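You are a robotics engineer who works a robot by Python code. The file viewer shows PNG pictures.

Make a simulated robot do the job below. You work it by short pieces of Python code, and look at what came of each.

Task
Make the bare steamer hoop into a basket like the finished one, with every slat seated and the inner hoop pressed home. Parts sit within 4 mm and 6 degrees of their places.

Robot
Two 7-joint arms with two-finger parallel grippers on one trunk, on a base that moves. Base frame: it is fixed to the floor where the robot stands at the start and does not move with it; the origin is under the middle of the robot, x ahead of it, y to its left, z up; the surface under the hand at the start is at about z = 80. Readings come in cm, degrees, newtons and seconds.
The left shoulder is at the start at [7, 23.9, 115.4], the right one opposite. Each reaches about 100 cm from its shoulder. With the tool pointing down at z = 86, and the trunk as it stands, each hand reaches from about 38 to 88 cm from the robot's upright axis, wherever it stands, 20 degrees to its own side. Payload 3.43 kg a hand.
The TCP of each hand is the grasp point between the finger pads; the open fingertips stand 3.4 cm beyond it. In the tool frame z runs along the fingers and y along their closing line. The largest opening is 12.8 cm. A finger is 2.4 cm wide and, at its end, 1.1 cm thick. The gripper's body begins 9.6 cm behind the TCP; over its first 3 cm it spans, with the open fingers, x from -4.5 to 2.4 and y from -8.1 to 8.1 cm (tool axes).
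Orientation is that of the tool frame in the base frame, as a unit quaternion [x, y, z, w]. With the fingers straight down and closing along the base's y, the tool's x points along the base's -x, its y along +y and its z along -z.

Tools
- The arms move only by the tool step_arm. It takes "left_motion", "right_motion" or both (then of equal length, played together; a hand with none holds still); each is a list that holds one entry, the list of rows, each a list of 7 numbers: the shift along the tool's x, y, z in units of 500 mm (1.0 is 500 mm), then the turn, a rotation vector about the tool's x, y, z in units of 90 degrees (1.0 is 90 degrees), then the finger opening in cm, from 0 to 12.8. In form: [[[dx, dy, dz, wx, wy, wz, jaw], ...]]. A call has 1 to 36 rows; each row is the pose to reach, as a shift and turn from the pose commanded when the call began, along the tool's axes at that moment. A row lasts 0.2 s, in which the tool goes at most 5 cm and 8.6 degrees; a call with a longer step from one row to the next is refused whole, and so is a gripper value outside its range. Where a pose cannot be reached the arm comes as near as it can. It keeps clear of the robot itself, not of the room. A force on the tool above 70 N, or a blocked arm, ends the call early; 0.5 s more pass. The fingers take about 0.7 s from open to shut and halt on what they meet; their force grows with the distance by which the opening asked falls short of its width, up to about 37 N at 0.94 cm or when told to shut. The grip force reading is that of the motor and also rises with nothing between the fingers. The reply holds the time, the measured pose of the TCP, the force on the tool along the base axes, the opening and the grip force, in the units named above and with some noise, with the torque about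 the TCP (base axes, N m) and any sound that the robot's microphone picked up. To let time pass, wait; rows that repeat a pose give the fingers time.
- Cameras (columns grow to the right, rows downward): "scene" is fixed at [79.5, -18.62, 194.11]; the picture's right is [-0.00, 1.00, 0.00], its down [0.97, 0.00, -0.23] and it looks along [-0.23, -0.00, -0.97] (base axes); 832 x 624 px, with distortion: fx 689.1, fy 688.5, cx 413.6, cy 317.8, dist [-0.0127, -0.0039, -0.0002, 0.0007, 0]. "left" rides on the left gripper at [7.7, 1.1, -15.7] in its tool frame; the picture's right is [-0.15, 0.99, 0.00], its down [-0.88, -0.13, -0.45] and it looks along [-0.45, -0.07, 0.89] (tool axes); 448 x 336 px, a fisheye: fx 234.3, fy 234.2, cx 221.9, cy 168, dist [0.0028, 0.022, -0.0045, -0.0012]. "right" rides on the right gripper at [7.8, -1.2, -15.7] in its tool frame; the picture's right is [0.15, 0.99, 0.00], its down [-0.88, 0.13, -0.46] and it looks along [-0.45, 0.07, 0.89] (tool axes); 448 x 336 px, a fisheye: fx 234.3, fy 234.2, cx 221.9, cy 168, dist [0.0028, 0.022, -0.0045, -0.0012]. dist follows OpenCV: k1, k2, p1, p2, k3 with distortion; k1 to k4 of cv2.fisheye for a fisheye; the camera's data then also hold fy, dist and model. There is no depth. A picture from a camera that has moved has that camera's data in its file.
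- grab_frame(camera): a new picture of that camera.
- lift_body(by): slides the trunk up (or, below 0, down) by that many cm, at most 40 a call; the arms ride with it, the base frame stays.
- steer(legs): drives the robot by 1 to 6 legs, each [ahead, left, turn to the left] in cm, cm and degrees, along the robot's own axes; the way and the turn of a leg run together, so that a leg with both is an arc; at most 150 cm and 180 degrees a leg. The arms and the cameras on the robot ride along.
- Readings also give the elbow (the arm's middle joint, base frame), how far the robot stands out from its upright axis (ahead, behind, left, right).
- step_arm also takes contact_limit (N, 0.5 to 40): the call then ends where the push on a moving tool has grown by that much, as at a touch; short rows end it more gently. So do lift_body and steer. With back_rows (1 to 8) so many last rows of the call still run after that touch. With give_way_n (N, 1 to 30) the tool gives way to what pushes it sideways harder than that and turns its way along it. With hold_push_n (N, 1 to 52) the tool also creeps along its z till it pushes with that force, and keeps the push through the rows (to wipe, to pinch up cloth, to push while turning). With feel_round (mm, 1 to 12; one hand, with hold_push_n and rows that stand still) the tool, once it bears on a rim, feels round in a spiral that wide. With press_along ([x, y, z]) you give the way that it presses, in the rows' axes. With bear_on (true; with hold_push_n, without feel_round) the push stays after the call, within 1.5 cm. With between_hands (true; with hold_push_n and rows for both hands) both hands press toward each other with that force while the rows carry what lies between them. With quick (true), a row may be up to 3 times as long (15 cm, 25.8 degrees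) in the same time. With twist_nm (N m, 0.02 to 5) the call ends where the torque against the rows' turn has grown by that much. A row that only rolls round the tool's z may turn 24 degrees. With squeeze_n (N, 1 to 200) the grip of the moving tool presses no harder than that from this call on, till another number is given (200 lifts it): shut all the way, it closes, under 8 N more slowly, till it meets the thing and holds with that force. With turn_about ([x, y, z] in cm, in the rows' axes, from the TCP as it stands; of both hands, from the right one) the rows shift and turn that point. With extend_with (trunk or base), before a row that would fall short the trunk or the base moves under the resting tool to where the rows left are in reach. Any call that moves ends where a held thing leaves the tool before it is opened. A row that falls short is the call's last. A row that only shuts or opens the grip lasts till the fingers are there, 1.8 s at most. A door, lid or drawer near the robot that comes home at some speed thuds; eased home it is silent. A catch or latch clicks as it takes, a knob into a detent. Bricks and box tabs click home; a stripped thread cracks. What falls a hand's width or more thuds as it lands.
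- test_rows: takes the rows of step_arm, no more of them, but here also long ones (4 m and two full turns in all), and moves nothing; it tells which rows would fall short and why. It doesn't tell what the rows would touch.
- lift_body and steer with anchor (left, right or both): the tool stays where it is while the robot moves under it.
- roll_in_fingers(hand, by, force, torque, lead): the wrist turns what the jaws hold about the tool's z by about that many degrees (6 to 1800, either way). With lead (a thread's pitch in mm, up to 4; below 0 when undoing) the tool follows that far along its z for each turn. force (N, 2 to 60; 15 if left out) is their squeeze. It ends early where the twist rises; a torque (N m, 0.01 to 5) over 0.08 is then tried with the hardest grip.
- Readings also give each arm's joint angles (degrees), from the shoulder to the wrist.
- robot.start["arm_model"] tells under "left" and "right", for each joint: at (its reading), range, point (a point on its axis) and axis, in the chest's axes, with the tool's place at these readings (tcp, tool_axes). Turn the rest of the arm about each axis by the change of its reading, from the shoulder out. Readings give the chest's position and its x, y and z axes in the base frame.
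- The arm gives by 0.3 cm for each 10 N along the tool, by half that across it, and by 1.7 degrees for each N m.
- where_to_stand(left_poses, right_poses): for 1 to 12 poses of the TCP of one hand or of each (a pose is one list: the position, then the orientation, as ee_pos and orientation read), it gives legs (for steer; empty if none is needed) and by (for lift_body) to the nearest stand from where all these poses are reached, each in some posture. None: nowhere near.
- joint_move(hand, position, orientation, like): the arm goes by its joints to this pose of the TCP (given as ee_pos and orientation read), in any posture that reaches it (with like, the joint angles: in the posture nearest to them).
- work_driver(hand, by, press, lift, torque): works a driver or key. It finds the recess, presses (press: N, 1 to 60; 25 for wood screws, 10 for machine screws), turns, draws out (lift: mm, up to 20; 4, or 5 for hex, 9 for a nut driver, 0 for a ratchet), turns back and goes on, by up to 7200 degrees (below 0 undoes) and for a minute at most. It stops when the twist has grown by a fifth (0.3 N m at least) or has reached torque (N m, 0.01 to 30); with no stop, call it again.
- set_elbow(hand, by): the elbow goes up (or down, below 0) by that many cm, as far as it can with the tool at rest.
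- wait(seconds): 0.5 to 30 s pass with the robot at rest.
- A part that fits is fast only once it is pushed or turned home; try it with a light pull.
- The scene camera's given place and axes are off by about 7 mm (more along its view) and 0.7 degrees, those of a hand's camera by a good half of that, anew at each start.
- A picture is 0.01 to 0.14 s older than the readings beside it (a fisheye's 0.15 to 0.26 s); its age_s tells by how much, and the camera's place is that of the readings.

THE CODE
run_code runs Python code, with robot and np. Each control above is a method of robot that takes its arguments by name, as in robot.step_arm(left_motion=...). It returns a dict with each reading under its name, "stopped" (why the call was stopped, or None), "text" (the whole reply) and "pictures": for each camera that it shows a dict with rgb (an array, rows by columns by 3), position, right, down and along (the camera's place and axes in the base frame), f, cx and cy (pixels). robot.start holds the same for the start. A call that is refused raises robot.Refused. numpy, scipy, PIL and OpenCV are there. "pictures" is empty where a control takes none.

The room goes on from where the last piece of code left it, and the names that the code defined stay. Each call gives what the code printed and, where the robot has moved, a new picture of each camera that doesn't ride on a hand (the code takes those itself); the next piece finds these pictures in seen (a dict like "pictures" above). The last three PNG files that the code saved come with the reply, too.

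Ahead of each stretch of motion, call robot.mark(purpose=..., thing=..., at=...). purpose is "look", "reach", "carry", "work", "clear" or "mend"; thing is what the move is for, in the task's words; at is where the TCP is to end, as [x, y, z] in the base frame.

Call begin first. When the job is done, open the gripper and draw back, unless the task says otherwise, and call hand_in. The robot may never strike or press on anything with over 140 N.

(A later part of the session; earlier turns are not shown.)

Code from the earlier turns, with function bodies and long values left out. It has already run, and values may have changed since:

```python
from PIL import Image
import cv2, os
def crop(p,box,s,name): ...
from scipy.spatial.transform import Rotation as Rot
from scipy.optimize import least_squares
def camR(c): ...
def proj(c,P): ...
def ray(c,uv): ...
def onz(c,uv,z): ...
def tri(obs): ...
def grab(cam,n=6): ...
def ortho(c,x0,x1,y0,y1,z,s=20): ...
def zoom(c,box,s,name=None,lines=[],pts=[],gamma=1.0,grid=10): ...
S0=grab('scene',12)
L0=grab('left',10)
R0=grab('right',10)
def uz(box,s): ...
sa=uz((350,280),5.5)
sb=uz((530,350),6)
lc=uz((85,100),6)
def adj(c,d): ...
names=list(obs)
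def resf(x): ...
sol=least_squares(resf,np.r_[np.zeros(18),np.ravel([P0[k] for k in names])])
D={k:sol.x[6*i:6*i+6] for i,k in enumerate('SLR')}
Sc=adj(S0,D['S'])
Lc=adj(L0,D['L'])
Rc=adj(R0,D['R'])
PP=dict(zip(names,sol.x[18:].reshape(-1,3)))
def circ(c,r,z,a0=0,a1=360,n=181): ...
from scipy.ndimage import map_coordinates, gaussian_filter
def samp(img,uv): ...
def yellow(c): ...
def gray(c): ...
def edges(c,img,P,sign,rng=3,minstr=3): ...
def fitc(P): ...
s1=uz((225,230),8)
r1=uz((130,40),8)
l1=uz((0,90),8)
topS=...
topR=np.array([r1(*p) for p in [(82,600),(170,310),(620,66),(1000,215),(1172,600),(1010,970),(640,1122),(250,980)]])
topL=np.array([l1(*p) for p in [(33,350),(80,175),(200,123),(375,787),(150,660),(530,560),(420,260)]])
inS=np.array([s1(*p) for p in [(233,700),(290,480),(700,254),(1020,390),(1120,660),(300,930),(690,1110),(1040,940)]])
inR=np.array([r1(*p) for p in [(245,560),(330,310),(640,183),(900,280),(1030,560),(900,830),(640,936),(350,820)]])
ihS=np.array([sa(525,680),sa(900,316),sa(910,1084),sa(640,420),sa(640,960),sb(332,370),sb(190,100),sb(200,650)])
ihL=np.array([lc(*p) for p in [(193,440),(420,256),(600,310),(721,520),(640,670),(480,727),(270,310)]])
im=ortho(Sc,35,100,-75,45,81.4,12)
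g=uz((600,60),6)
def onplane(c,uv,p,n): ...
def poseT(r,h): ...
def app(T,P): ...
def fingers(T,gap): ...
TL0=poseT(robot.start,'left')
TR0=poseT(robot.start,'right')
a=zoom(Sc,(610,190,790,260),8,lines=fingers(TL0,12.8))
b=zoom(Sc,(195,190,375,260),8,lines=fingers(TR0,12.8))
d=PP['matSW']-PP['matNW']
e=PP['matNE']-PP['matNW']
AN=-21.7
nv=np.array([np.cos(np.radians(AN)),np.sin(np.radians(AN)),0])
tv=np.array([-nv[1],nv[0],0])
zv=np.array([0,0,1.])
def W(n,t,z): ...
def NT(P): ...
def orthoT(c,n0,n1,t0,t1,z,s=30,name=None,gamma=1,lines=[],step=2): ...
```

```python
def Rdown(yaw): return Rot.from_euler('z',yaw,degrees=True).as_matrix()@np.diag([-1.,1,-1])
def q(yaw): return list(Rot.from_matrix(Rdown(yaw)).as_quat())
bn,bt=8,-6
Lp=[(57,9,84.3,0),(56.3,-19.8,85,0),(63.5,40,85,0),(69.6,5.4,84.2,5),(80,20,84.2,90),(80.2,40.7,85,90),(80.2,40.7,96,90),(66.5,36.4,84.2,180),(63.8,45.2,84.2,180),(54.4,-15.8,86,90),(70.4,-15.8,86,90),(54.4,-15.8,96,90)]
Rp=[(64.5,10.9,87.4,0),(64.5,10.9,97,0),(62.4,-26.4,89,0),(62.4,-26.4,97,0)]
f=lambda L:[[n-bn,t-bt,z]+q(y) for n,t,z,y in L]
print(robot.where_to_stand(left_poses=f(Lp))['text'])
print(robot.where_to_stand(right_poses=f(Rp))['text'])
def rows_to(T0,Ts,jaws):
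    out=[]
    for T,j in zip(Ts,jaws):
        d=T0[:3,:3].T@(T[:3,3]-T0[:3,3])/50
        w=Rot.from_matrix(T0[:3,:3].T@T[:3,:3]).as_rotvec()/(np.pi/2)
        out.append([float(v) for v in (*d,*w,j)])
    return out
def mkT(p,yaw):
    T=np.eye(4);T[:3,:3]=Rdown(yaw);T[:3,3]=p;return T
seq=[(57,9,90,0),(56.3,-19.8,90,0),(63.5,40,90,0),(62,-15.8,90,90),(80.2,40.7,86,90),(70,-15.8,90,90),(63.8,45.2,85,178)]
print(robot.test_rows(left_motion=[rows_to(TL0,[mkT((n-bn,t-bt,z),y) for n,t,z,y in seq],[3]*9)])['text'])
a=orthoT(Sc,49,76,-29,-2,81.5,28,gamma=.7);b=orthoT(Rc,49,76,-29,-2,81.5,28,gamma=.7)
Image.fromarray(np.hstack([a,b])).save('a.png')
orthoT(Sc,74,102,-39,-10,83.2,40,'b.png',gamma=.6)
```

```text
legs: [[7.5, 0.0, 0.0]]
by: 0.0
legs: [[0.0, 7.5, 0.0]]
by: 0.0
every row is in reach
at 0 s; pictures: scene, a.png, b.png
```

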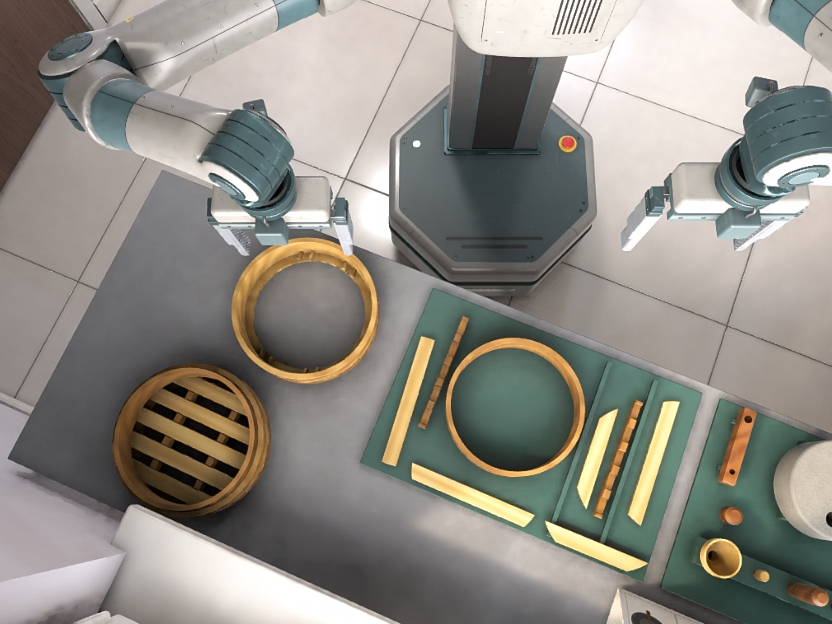

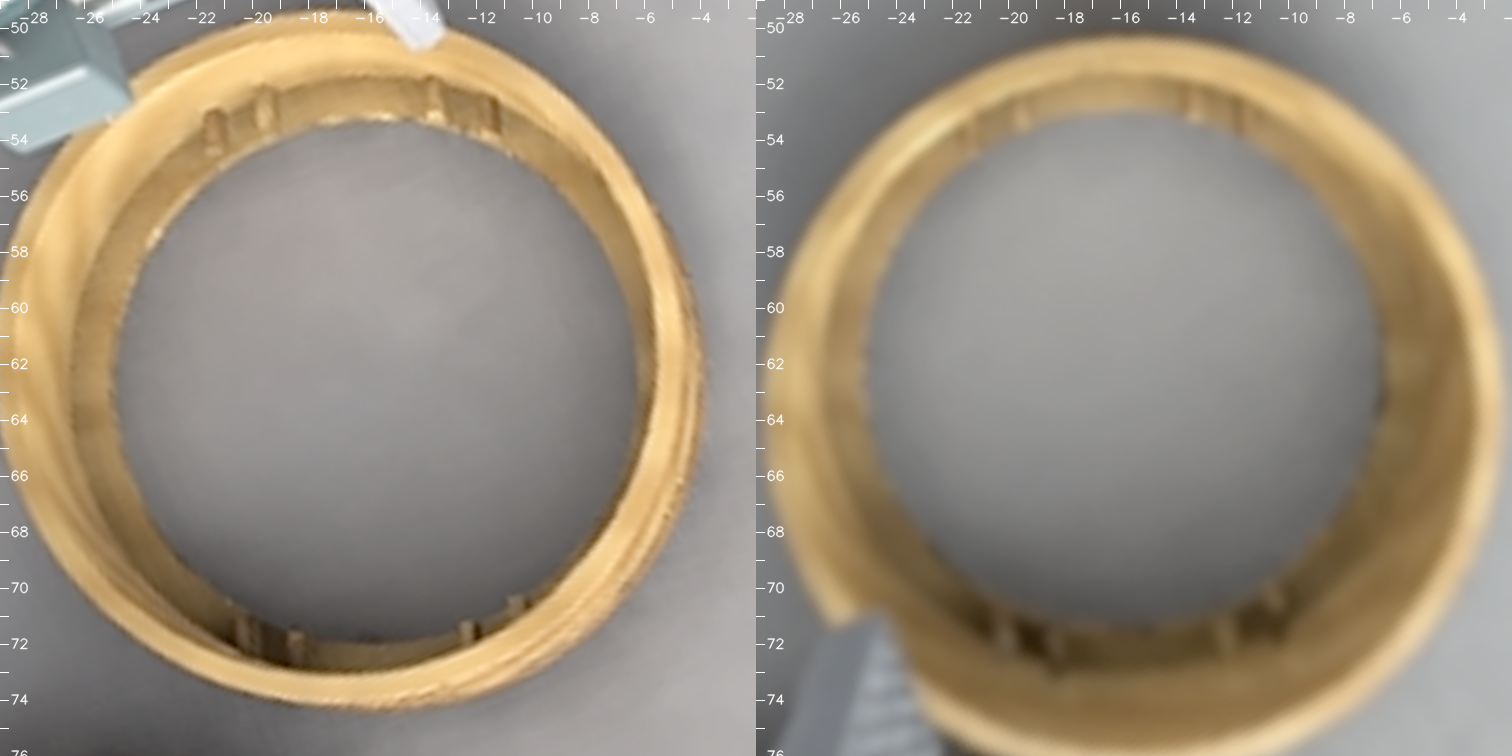

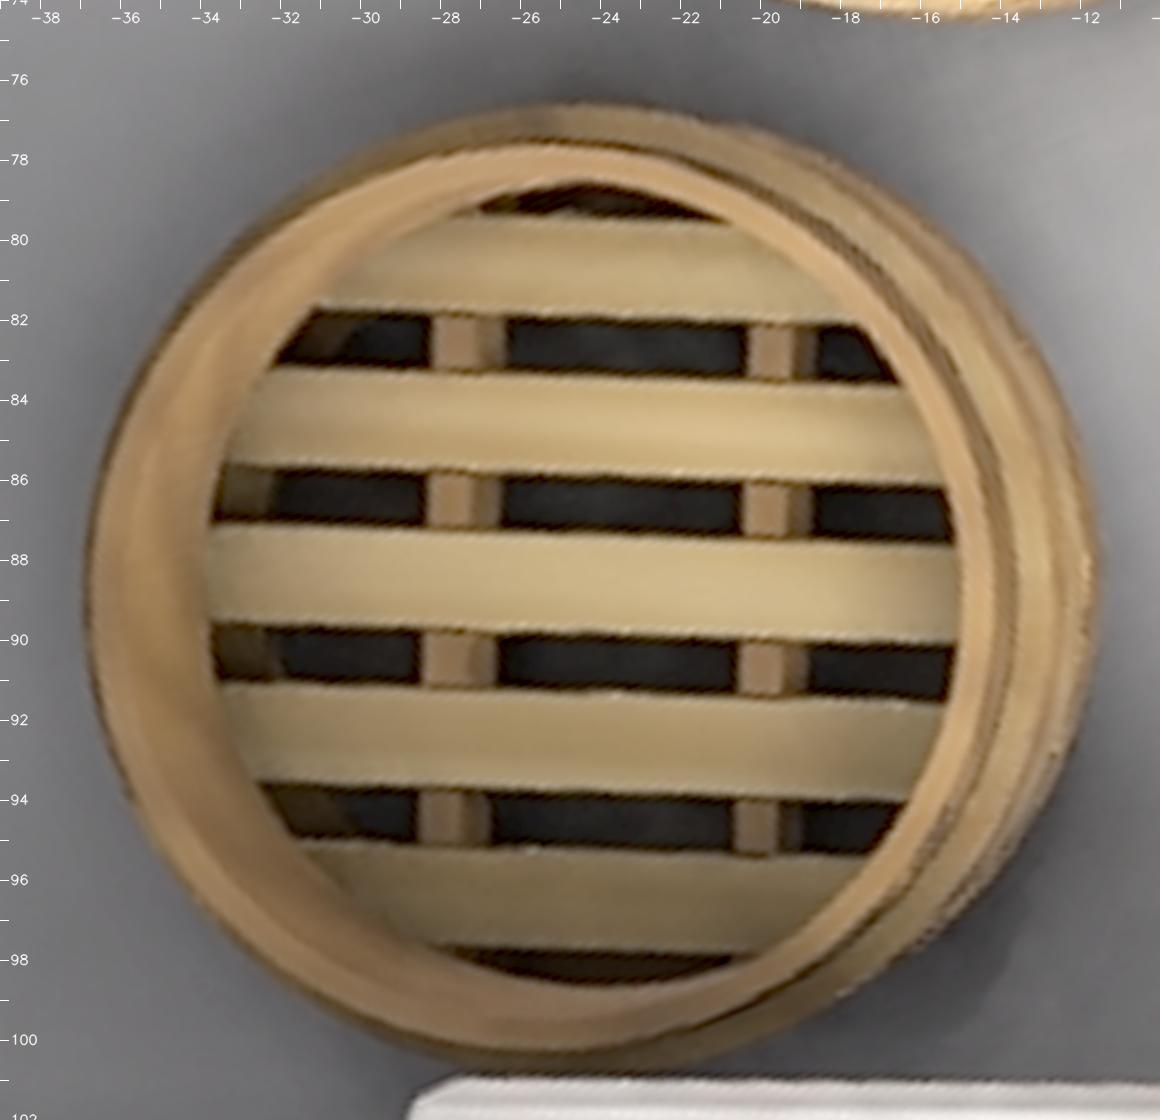

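```python
for bn,bt in [(11,-5),(12,-4),(12,-6)]:
    print(bn,bt,robot.where_to_stand(left_poses=f(Lp))['text'].split('\n'),robot.where_to_stand(right_poses=f(Rp))['text'].split('\n'))
bn,bt=11,-5
seq=[(57,9,84,0),(56.3,-20.3,96,4),(56.3,-20.3,85,4),(62,-15.8,96,94),(54,-16.3,86,94),(80.2,40.7,85,90),(70.4,-15.3,86,94),(63.8,45.2,84,178)]
print(robot.test_rows(left_motion=[rows_to(TL0,[mkT((n-bn,t-bt,z),y) for n,t,z,y in seq],[3]*9)])['text'])
sl=[(64.5,32,97,0),(64.5,32,87,0),(64.5,32,97,0),(62.4,-5.3,97,0),(62.4,-5.3,89,0)]
sr=[(n,t-21.1,z,y) for n,t,z,y in sl]
print(robot.test_rows(left_motion=[rows_to(TL0,[mkT((n-bn,t-bt,z),y) for n,t,z,y in sl],[3]*9)],right_motion=[rows_to(TR0,[mkT((n-bn,t-bt,z),y) for n,t,z,y in sr],[3]*9)])['text'])
fr=[robot.grab_frame(camera='left')['pictures']['left'] for i in range(5)]
with np.printoptions(precision=4):
    for x in fr: print(x['position'],x['along'])
print(robot.grab_frame(camera='left')['text'])
```

```text
11 -5 ['legs: [[7.5, 0.0, 0.0]]', 'by: 0.0'] ['legs: [[0.0, 0.0, 15.0]]', 'by: 0.0']
12 -4 ['legs: [[7.5, 0.0, 0.0]]', 'by: 0.0'] ['legs: []', 'by: 10.0']
12 -6 ['legs: [[7.5, 0.0, 0.0]]', 'by: 0.0'] ['legs: [[0.0, 0.0, 15.0]]', 'by: 0.0']
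every row is in reach
every row is in reach
[ 42.54  15.2  131.58] [ 0.4497 -0.0672 -0.8906]
[ 42.54  15.2  131.58] [ 0.4497 -0.0672 -0.8906]
[ 42.54  15.2  131.58] [ 0.4497 -0.0672 -0.8906]
[ 42.54  15.2  131.58] [ 0.4497 -0.0672 -0.8906]
[ 42.54  15.2  131.58] [ 0.4497 -0.0672 -0.8906]
taken
at 0 s; pictures: scene
```

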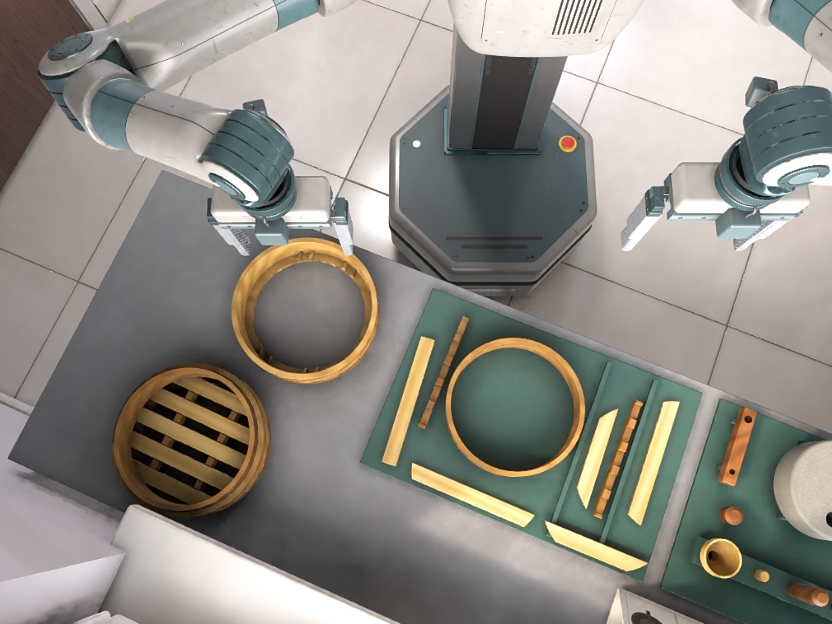

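```python
th=np.radians(AN-0.1); d=W(11,-5,0)[:2]-[0.09,-0.13]
V=np.array([[np.sin(th)/th,-(1-np.cos(th))/th],[(1-np.cos(th))/th,np.sin(th)/th]])
leg=np.linalg.solve(V,d); print(leg)
robot.mark(purpose='reach',thing='first cross bar',at=[float(v) for v in W(61.3,9,116)])
r=robot.steer(legs=[[float(leg[0]),float(leg[1]),AN-0.1]])
print(r['text']); last=r
S1=grab('scene',8);L1=grab('left',8);R1=grab('right',8)
def caminfo(r,h,c):
    T=poseT(r,h)
    with np.printoptions(precision=4): print(h,NT(T[:3,3]),'cam in tool',T[:3,:3].T@(c['position']-T[:3,3]),camR(c)@T[:3,:3])
caminfo(r,'left',L1);caminfo(r,'right',R1)
Image.fromarray(np.hstack([L1['rgb'],R1['rgb']])).resize((1792,672),Image.BICUBIC).save('c.png')
```

```text
[ 9.81 -6.9 ]
time_s: 2.3
left_ee_pos: [60.01, -14.45, 115.87]
left_orientation: [0.191, 0.982, 0.001, 0.0]
left_wrist_force: [0.2, 0.8, -0.3]
left_moment: [0.01, 0.02, 0.03]
left_finger_gap: 12.8
left_grasp_force: 0.0
left_joint angles: [103.3, 31.9, -67.5, 109.1, -68.2, 113.2, -96.0]
left_elbow: [65.26, 15.9, 125.2]
right_ee_pos: [40.17, -59.72, 109.39]
right_orientation: [0.19, 0.982, 0.001, -0.001]
right_wrist_force: [-0.5, 0.0, 1.1]
right_moment: [-0.01, 0.02, -0.01]
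right_finger_gap: 12.79
right_grasp_force: 0.0
right_joint angles: [93.0, 60.5, -63.2, 116.6, -74.5, 115.2, -120.1]
right_elbow: [14.23, -75.39, 117.89]
trunk travel left (down, up): [-63.4, 30.6]
robot x, y, heading: [8.11, -8.83, -22.0]
stands out: [55.1, 29.9, 51.8, 68.1]
chest position: [8.51, -8.87, 115.34]
chest axes: [[0.9273, -0.3742, -0.0036], [0.3742, 0.9273, 0.0006], [0.0031, -0.0019, 1.0]]
left [ 61.1001   8.7625 115.87  ] cam in tool [  7.5502   1.3494 -15.7945] [[-0.1451  0.9894  0.0009]
 [-0.8821 -0.129  -0.4531]
 [-0.4482 -0.0665  0.8915]]
right [ 59.4045 -40.6351 109.39  ] cam in tool [  7.7487  -1.06   -15.7136] [[ 0.1462  0.9892  0.0001]
 [-0.8802  0.1301 -0.4566]
 [-0.4517  0.0666  0.8898]]
at 2 s; pictures: scene, c.png
```

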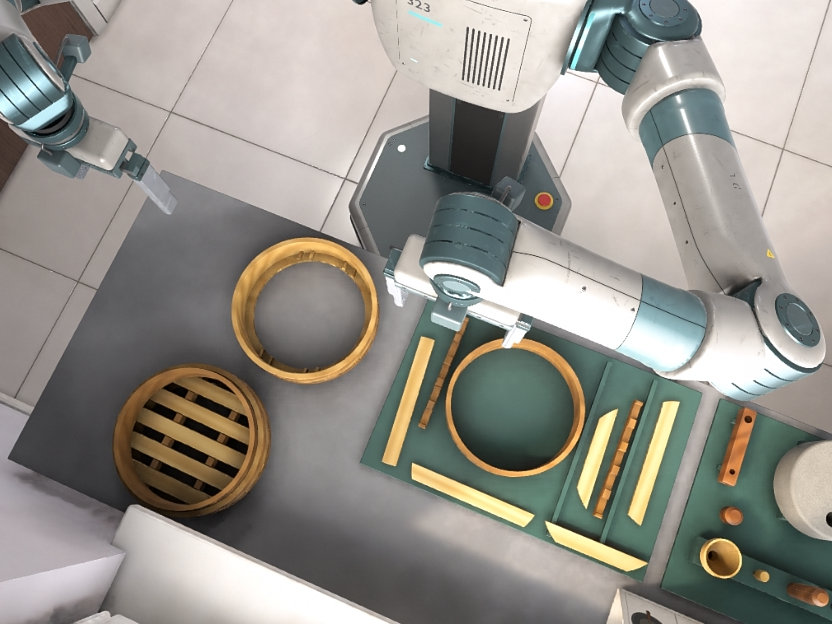

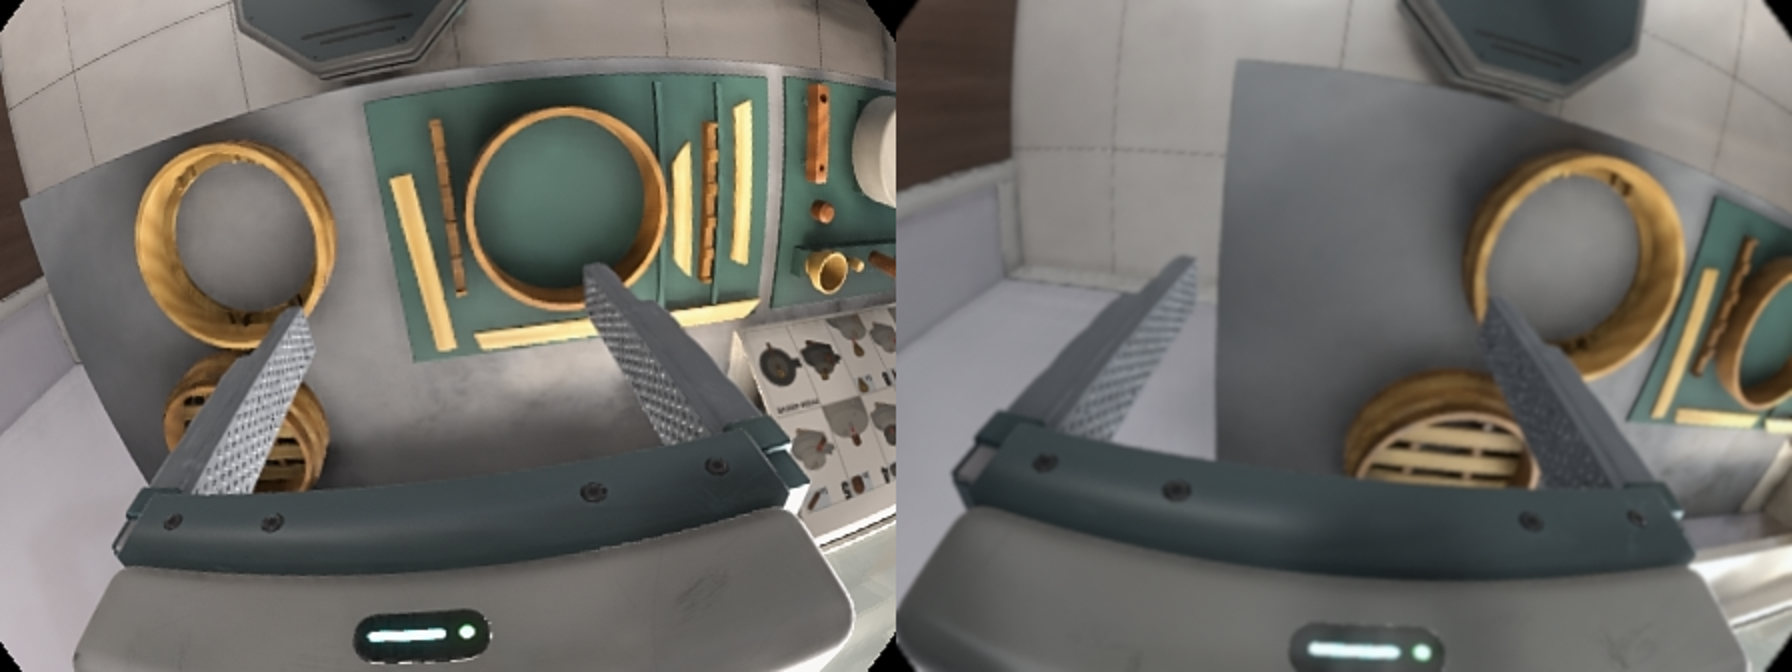

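```python
with np.printoptions(precision=4):
    for l,rr in ((L0,R0),(L1,R1)):
        print(l['position'],rr['position'],camR(l)@(rr['position']-l['position']),np.linalg.norm(rr['position']-l['position']))
    for rd in (robot.start,last):
        print(np.linalg.norm(np.array(rd['left_ee_pos'])-rd['right_ee_pos']),rd['left_orientation'],rd['left_joint angles'])
    for i in range(3):
        x=robot.grab_frame(camera='left')['pictures']['left'];print(x['position'],x['along'],x['right'])
    print(L1['position'],L1['along'],L1['right'])
zoom(L1,(170,20,400,190),6.5,'a.png')
zoom(L1,(60,60,180,185),10,'b.png',gamma=.7)
```

```text
[ 42.54  15.2  131.58] [ 41.16 -36.63 125.12] [-51.4677   2.5846   8.6157] 52.24925741099102
[ 53.51 -10.4  131.67] [ 32.61 -57.85 125.12] [-51.514    2.3625   8.4853] 52.26102754443315
49.923192005319535 [0.001, 1.0, 0.0, 0.0] [103.3, 32.0, -67.5, 109.2, -68.2, 113.2, -96.0]
49.849662987827706 [0.191, 0.982, 0.001, 0.0] [103.3, 31.9, -67.5, 109.1, -68.2, 113.2, -96.0]
[ 53.51 -10.4  131.67] [ 0.3909 -0.2279 -0.8918] [0.5054 0.8629 0.001 ]
[ 53.51 -10.4  131.67] [ 0.3909 -0.2279 -0.8918] [0.5054 0.8629 0.001 ]
[ 53.51 -10.4  131.67] [ 0.3909 -0.2279 -0.8918] [0.5054 0.8629 0.001 ]
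[ 53.51 -10.4  131.67] [ 0.3909 -0.2279 -0.8918] [0.5054 0.8629 0.001 ]
at 2 s; pictures: a.png, b.png
```

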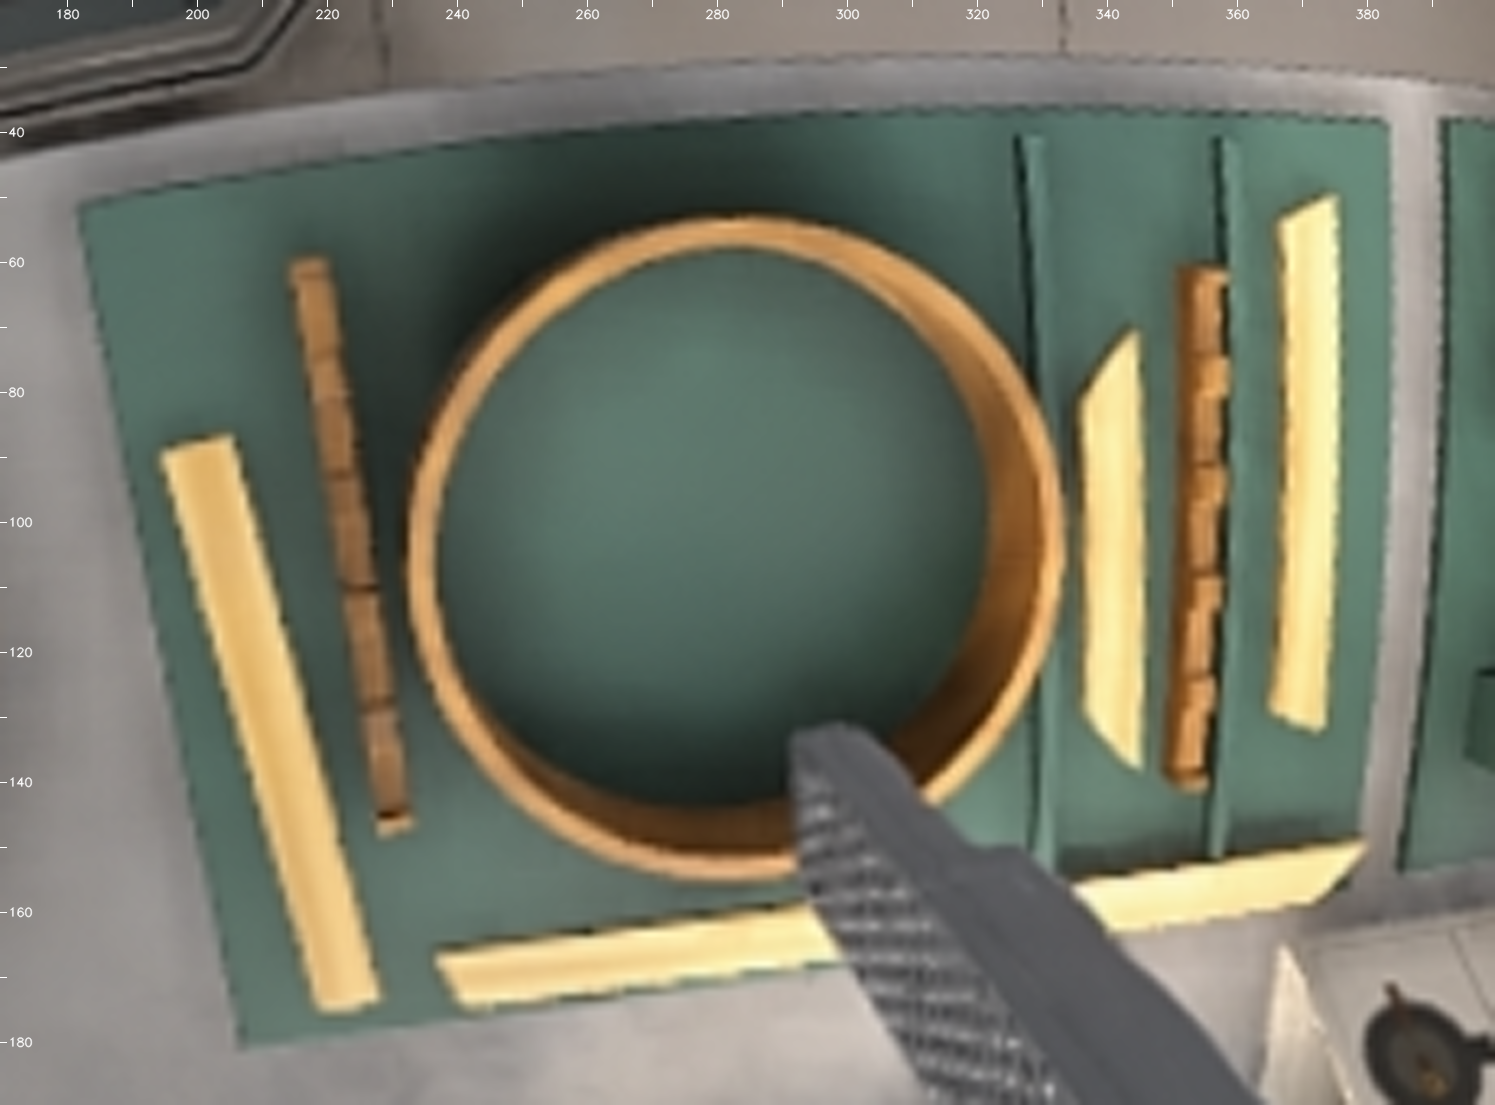

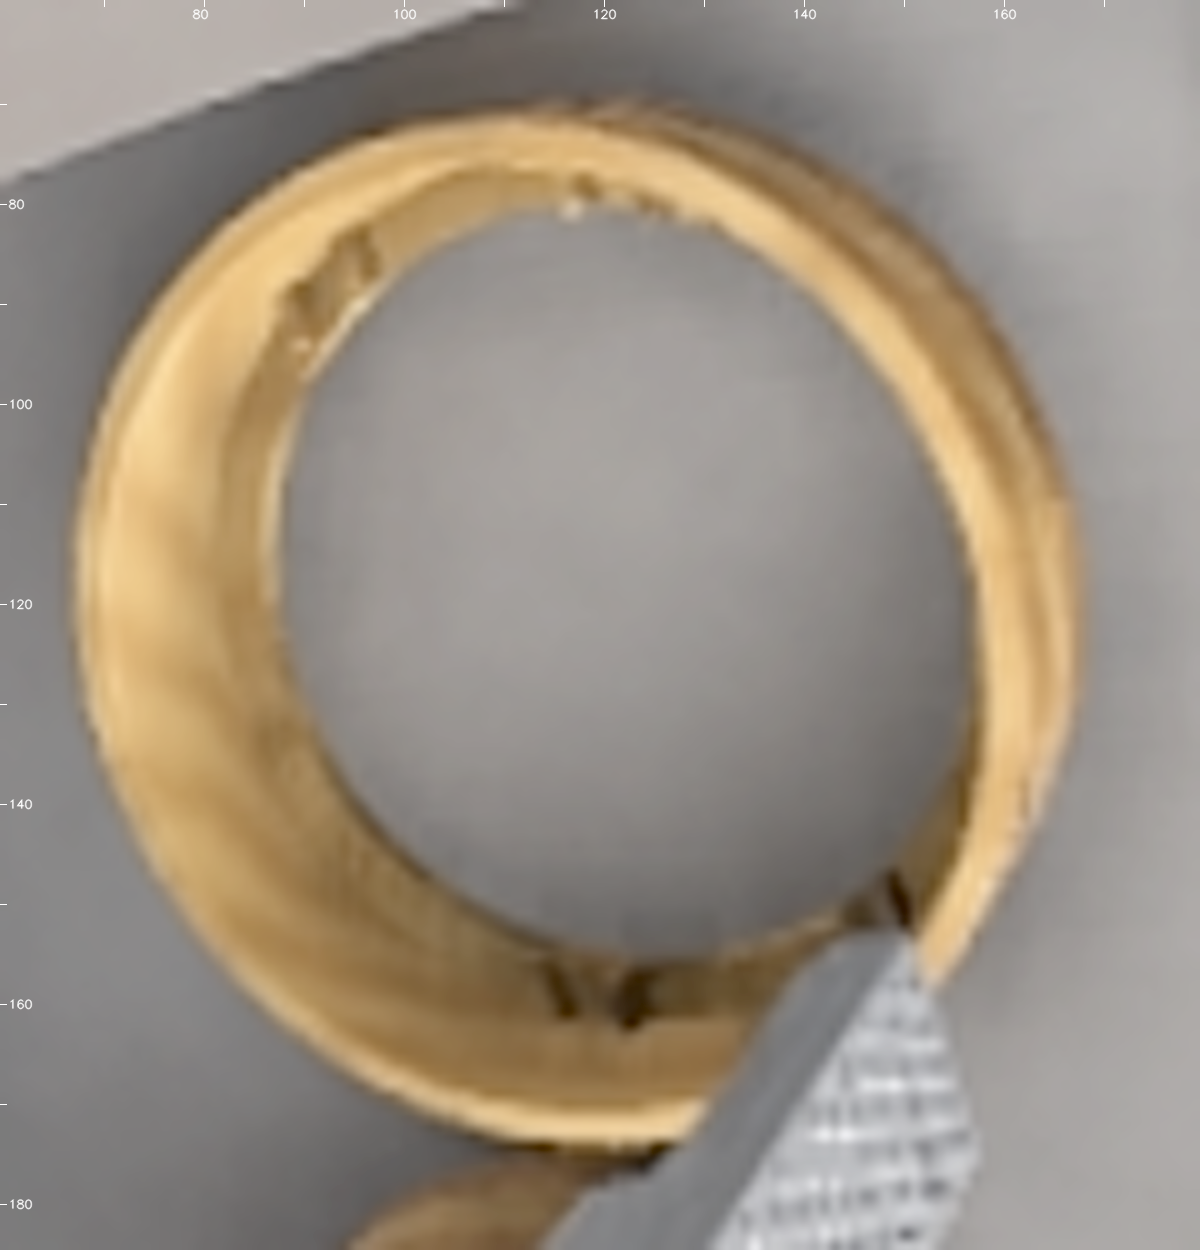

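```python
from scipy.spatial.transform import Slerp
def orth(R): u,s,v=np.linalg.svd(R); return u@v
def mount(s,p):
    a=np.array([-0.4502,-s*0.0667,0.8904]); r=np.array([-s*0.1465,0.9892,0]); d=np.cross(a,r)
    M=np.eye(4); M[:3,:3]=orth(np.array([r,d,a]).T); M[:3,3]=p; return M
MN={'left':mount(1,[7.7,1.17,-15.7]),'right':mount(-1,[7.7,-1.17,-15.7])}
def camT(c): T=np.eye(4);T[:3,:3]=orth(camR(c).T);T[:3,3]=c['position'];return T
def withT(c,T):
    c=dict(c);c['position']=T[:3,3].copy();c['right'],c['down'],c['along']=T[:3,:3].T;return c
inv=np.linalg.inv
def toolT(c,h): return camT(c)@inv(MN[h])
def TT(n,t,z,yaw): return mkT(W(n,t,z),yaw+AN)
def desc(T):
    x=-T[:3,0]; zz=-NT(T[:3,2])
    return np.r_[NT(T[:3,3]),(np.degrees(np.arctan2(x[1],x[0]))-AN+90)%360-90,np.degrees(zz[:2])]
CMD={'left':toolT(L1,'left'),'right':toolT(R1,'right')}; JAW={'left':12.8,'right':12.8}
print(desc(CMD['left']),desc(CMD['right']))
def path(T0,Ts,blend=3.,vmax=4.5,wmax=8.,n=None,amax=1.6):
    K=[T0]+list(Ts); P=np.array([T[:3,3] for T in K]); Rs=Rot.from_matrix([T[:3,:3] for T in K])
    seg=[max(np.linalg.norm(P[i+1]-P[i]),np.degrees((Rs[i].inv()*Rs[i+1]).magnitude())*vmax/wmax,1e-3) for i in range(len(Ts))]
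    s=np.r_[0,np.cumsum(seg)]; Ltot=s[-1]
    v=min(vmax,np.sqrt(Ltot*amax)); ta=v/amax; Tt=Ltot/v+ta
    n=n or max(2,int(np.ceil(Tt))); tt=np.arange(1,n+1)/n*Tt
    u=np.where(tt<ta,.5*amax*tt**2,np.where(tt>Tt-ta,Ltot-.5*amax*(Tt-tt)**2,.5*amax*ta**2+v*(tt-ta)))
    sl=Slerp(s,Rs); out=[]
    for ui in np.clip(u,0,Ltot):
        b=min(blend,ui,Ltot-ui); w=np.clip(ui+np.linspace(-b,b,21),0,Ltot)
        T=np.eye(4);T[:3,3]=[np.interp(w,s,P[:,k]).mean() for k in range(3)];T[:3,:3]=sl(w).mean().as_matrix();out.append(T)
    return out
LOG=[]
def after(r,hands,nimg=4):
    global last
    last=r; out={}
    for h in hands:
        c=grab(h,nimg); c['hand']=h; c['gap']=r[h+'_finger_gap']; out[h]=c
        LOG.append(dict(h=h,cmd=CMD[h].copy(),read=poseT(r,h),cam=toolT(c,h),stopped=r['stopped'],c=c))
        print(h,'cmd ',desc(CMD[h]));print('     read',desc(poseT(r,h)));print('     cam ',desc(toolT(c,h)))
        print('     F',NT(np.array(r[h+'_wrist_force'])),'M',NT(np.array(r[h+'_moment'])),'gap',r[h+'_finger_gap'],'grip',r[h+'_grasp_force'],'q',r[h+'_joint angles'])
    print('t',r['time_s'],'stopped:',r['stopped'],[l for l in r['text'].split('\n') if not l.startswith(('left_','right_','time_s','trunk','robot x','stands','chest'))])
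    return out
def go(h,Ts,jaw=None,jspan=(0,1),blend=3.,vmax=4.5,n=None,hold=0,amax=1.6,**kw):
    P=path(CMD[h],Ts,blend,vmax,n=n,amax=amax); m=len(P)
    j1=JAW[h] if jaw is None else jaw
    J=list(np.interp(np.arange(1,m+1)/m,jspan,[JAW[h],j1]))
    P+= [P[-1]]*hold; J+=[j1]*hold
    r=robot.step_arm(**{h+'_motion':[rows_to(CMD[h],P,J)]},**kw)
    CMD[h]=P[-1].copy(); JAW[h]=j1
    c=after(r,[h])[h]
    if r['stopped']: CMD[h]=toolT(c,h)
    return c
def mark(p,thing,T): robot.mark(purpose=p,thing=thing,at=[float(v) for v in T[:3,3]])
mark('reach','first cross bar',TT(57,9,84.4,0))
L2=go('left',[TT(57,9,90.5,0)],jaw=2.2)
print(last['pictures'].keys())
zoom(L2,(0,0,448,336),3.3,'a.png')
```

```text
[ 61.21   8.94 115.95  -0.23   0.16  -0.08] [ 59.38 -40.53 109.42  -0.22   0.04  -0.1 ]
left cmd  [57.   9.  90.5 -0.   0.  -0. ]
     read [56.91  8.96 90.41 -0.2  -0.16  0.2 ]
     cam  [57.01  9.03 90.61 -0.08 -0.21  0.21]
     F [-0.45  0.04  0.2 ] M [ 0.01  0.01 -0.03] gap 2.21 grip 0.2 q [87.5, 38.4, -89.0, 128.9, -92.1, 90.6, -89.4]
t 5.1 stopped: None ["left joints allow a turn about the tool's z of: [80.0, -260.0]"]
dict_keys([])
at 5 s; pictures: scene, a.png
```

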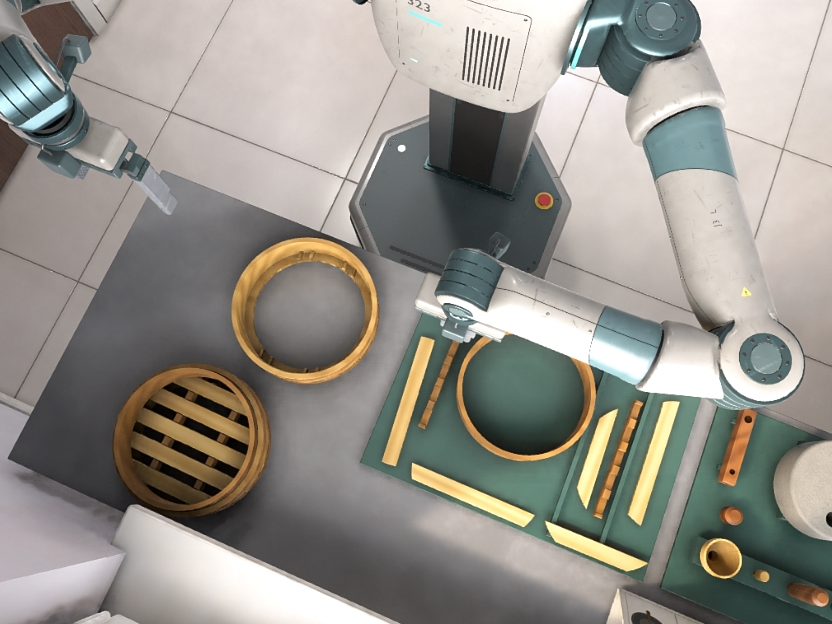

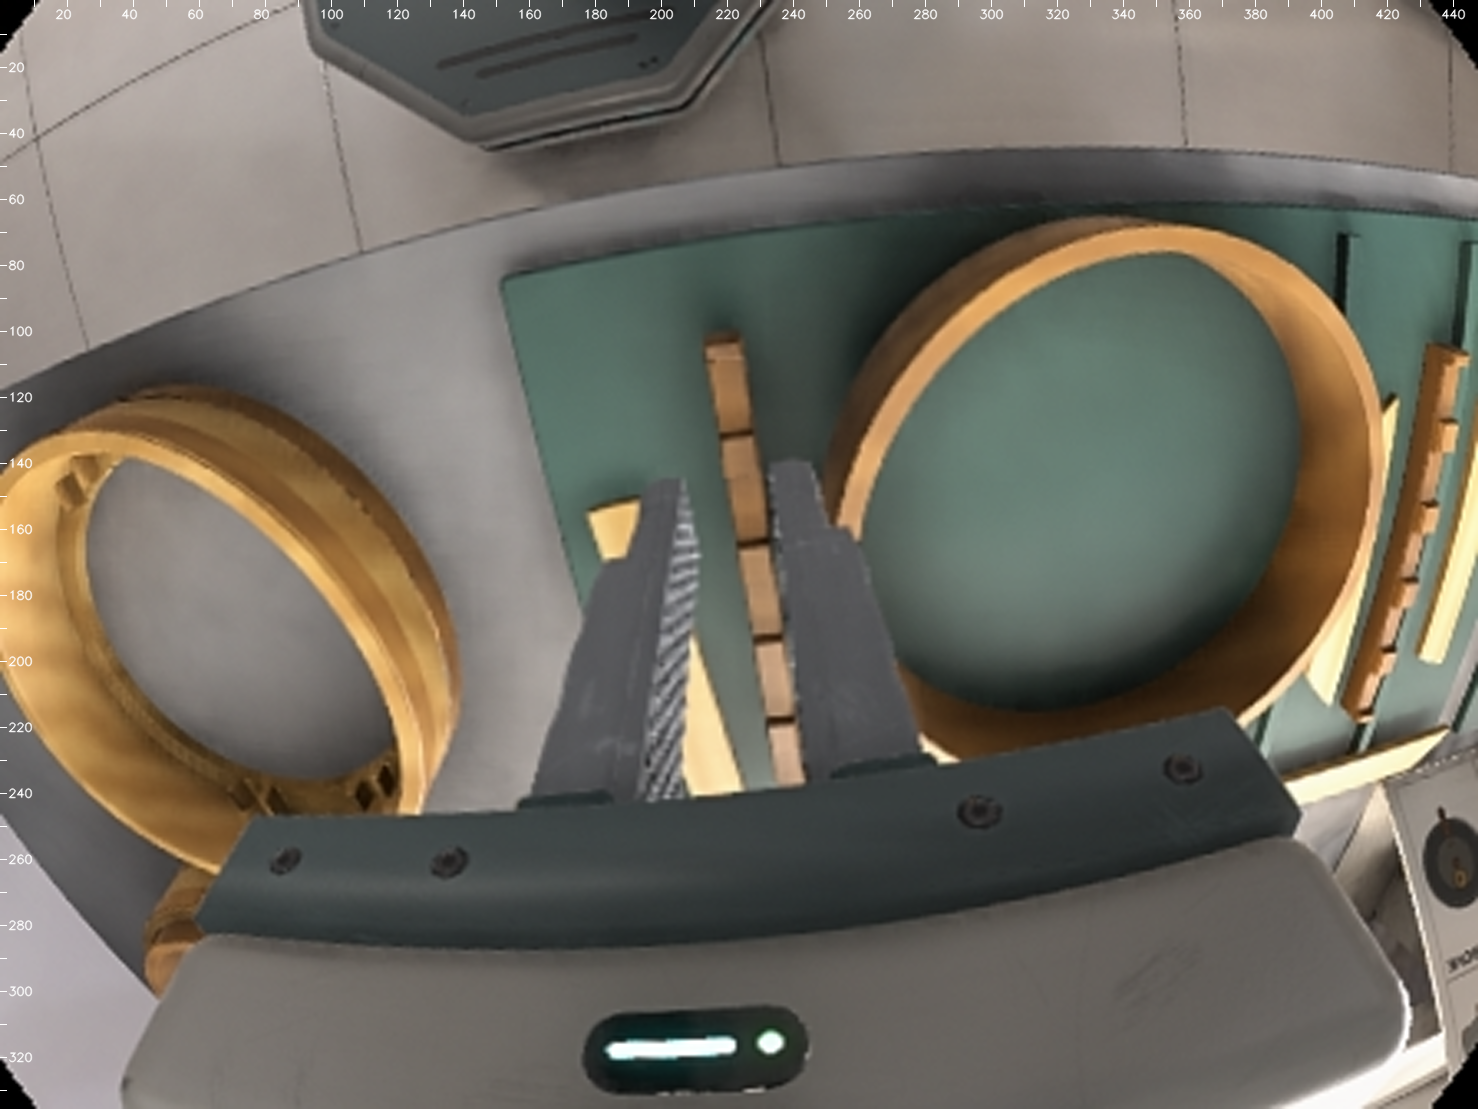

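```python
S2=grab('scene',8);R2=grab('right',6);L2b=grab('left',8)
print(desc(toolT(L2b,'left')))
dd=np.abs(S2['rgb'].astype(int)-S0['rgb'].astype(int)).clip(0,85).astype(np.uint8)*3
Image.fromarray(dd[200:600,90:832]).resize((1484,800),Image.BICUBIC).save('a.png')
orthoT(adj(S2,D['S']),48,84,0,50,85.4,30,'b.png')
Image.fromarray(np.hstack([R1['rgb'][60:240,270:],R2['rgb'][60:240,270:]])).resize((1424,720),Image.BICUBIC).save('c.png')
```

```text
[57.01  9.03 90.61 -0.08 -0.21  0.21]
at 5 s; pictures: a.png, b.png, c.png
```

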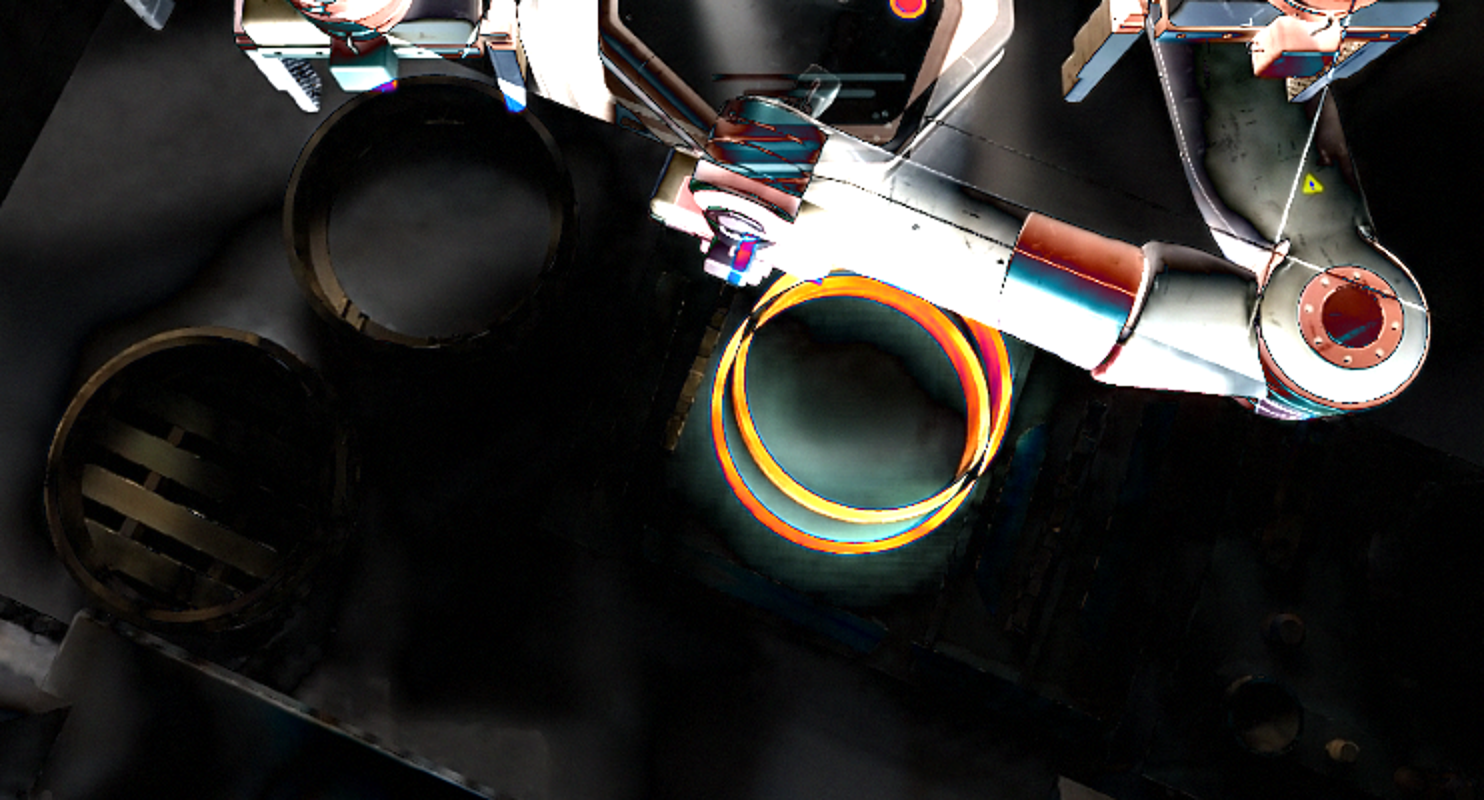

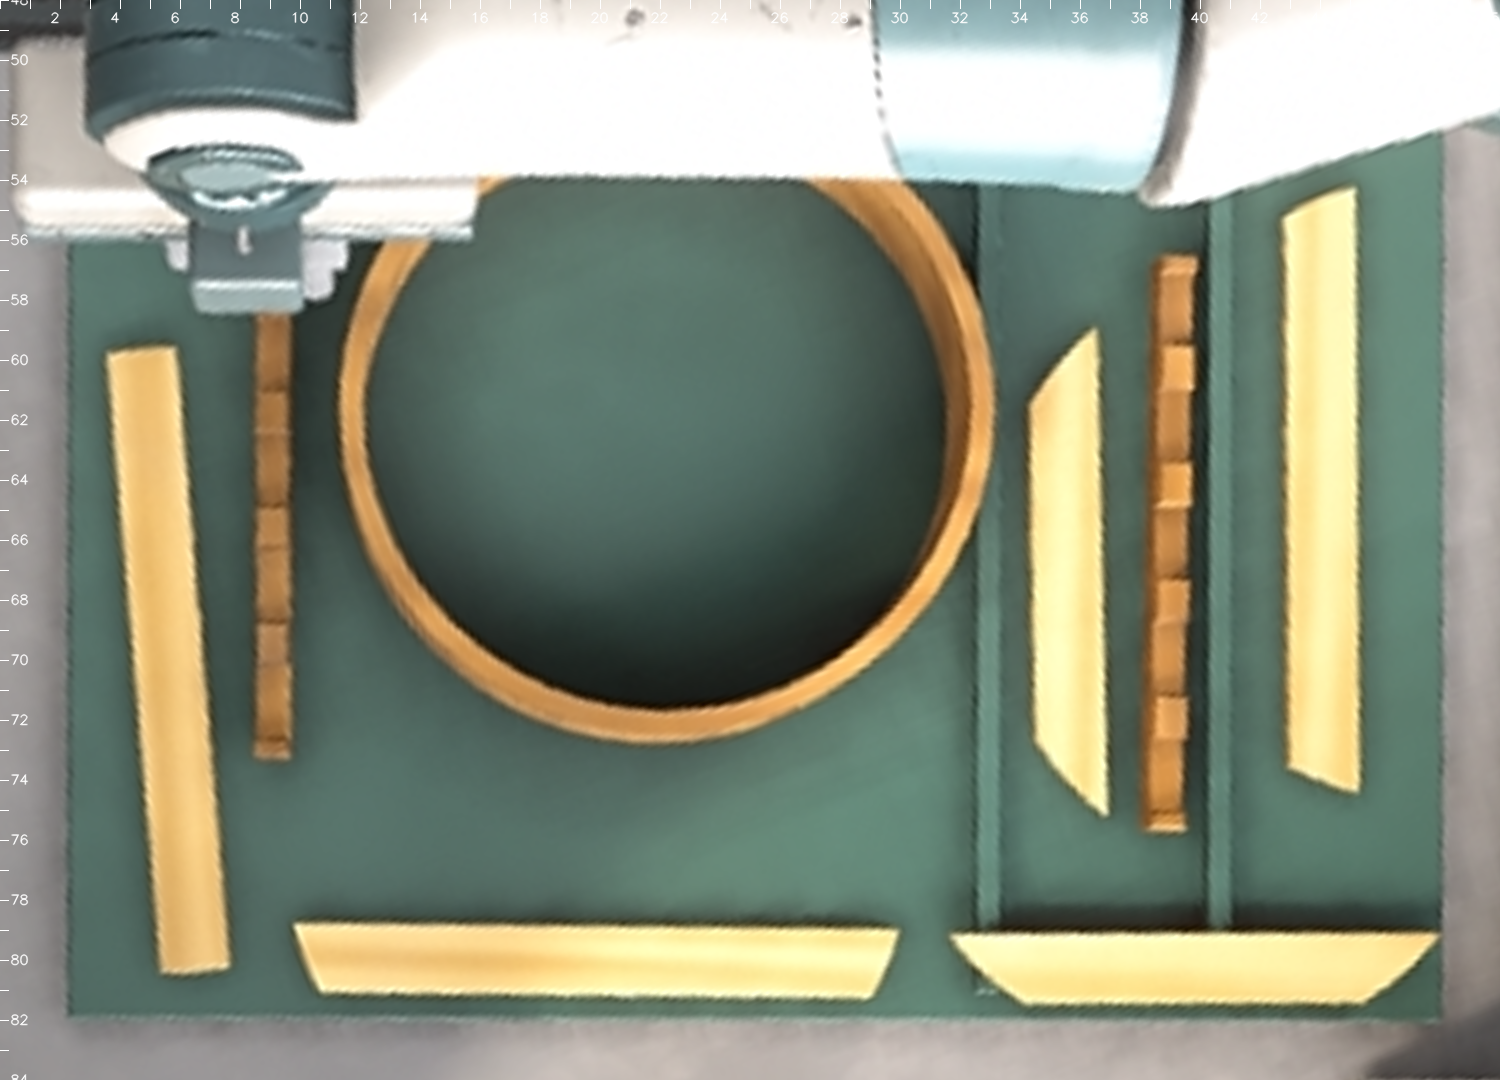

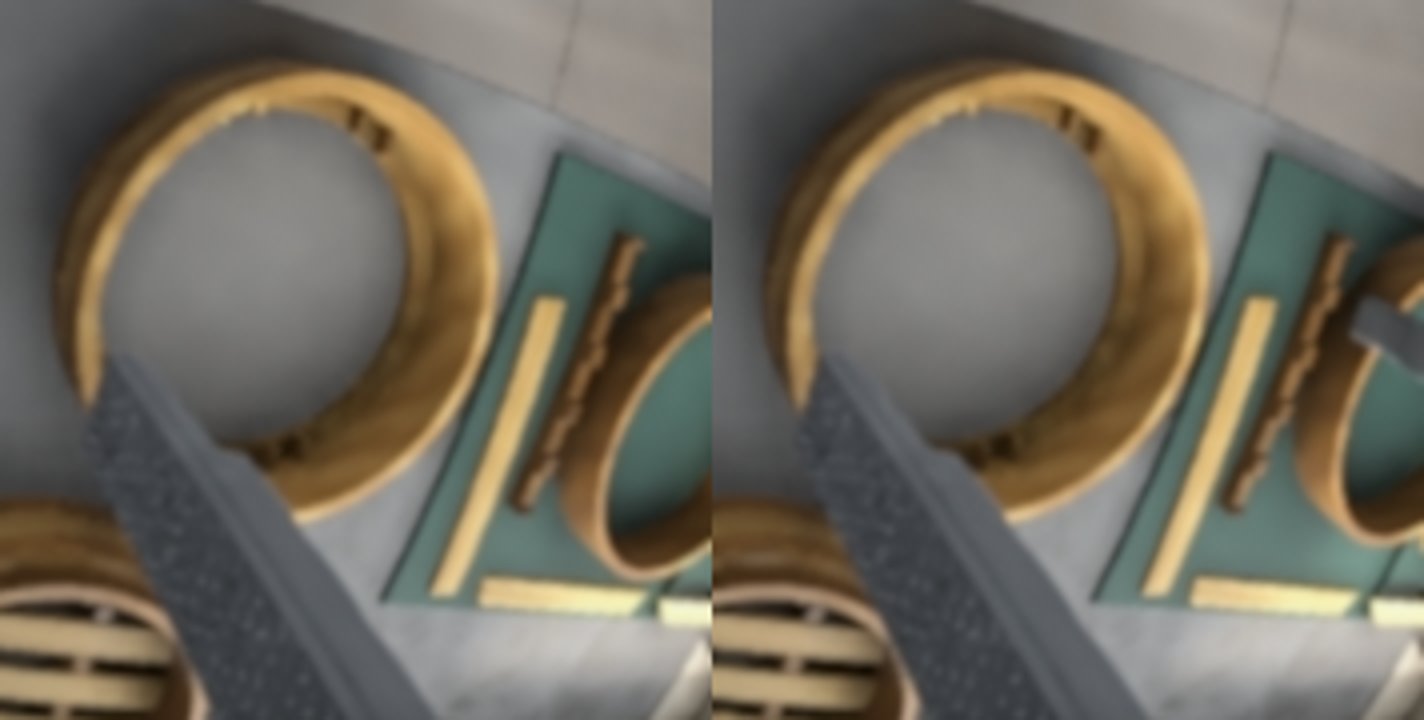

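```python
a=np.hstack([zoom(L0,(125,140,175,200),12,grid=5),zoom(L1,(280,120,330,180),12,grid=5)]);Image.fromarray(a).save('a.png')
zoom(L2b,(170,90,280,200),12,'b.png',grid=5)
a=np.hstack([zoom(R1,(120,115,170,175),12,grid=5),zoom(R0,(275,135,325,195),12,grid=5)]);Image.fromarray(a).save('c.png')
```

```text
at 5 s; pictures: a.png, b.png, c.png
```

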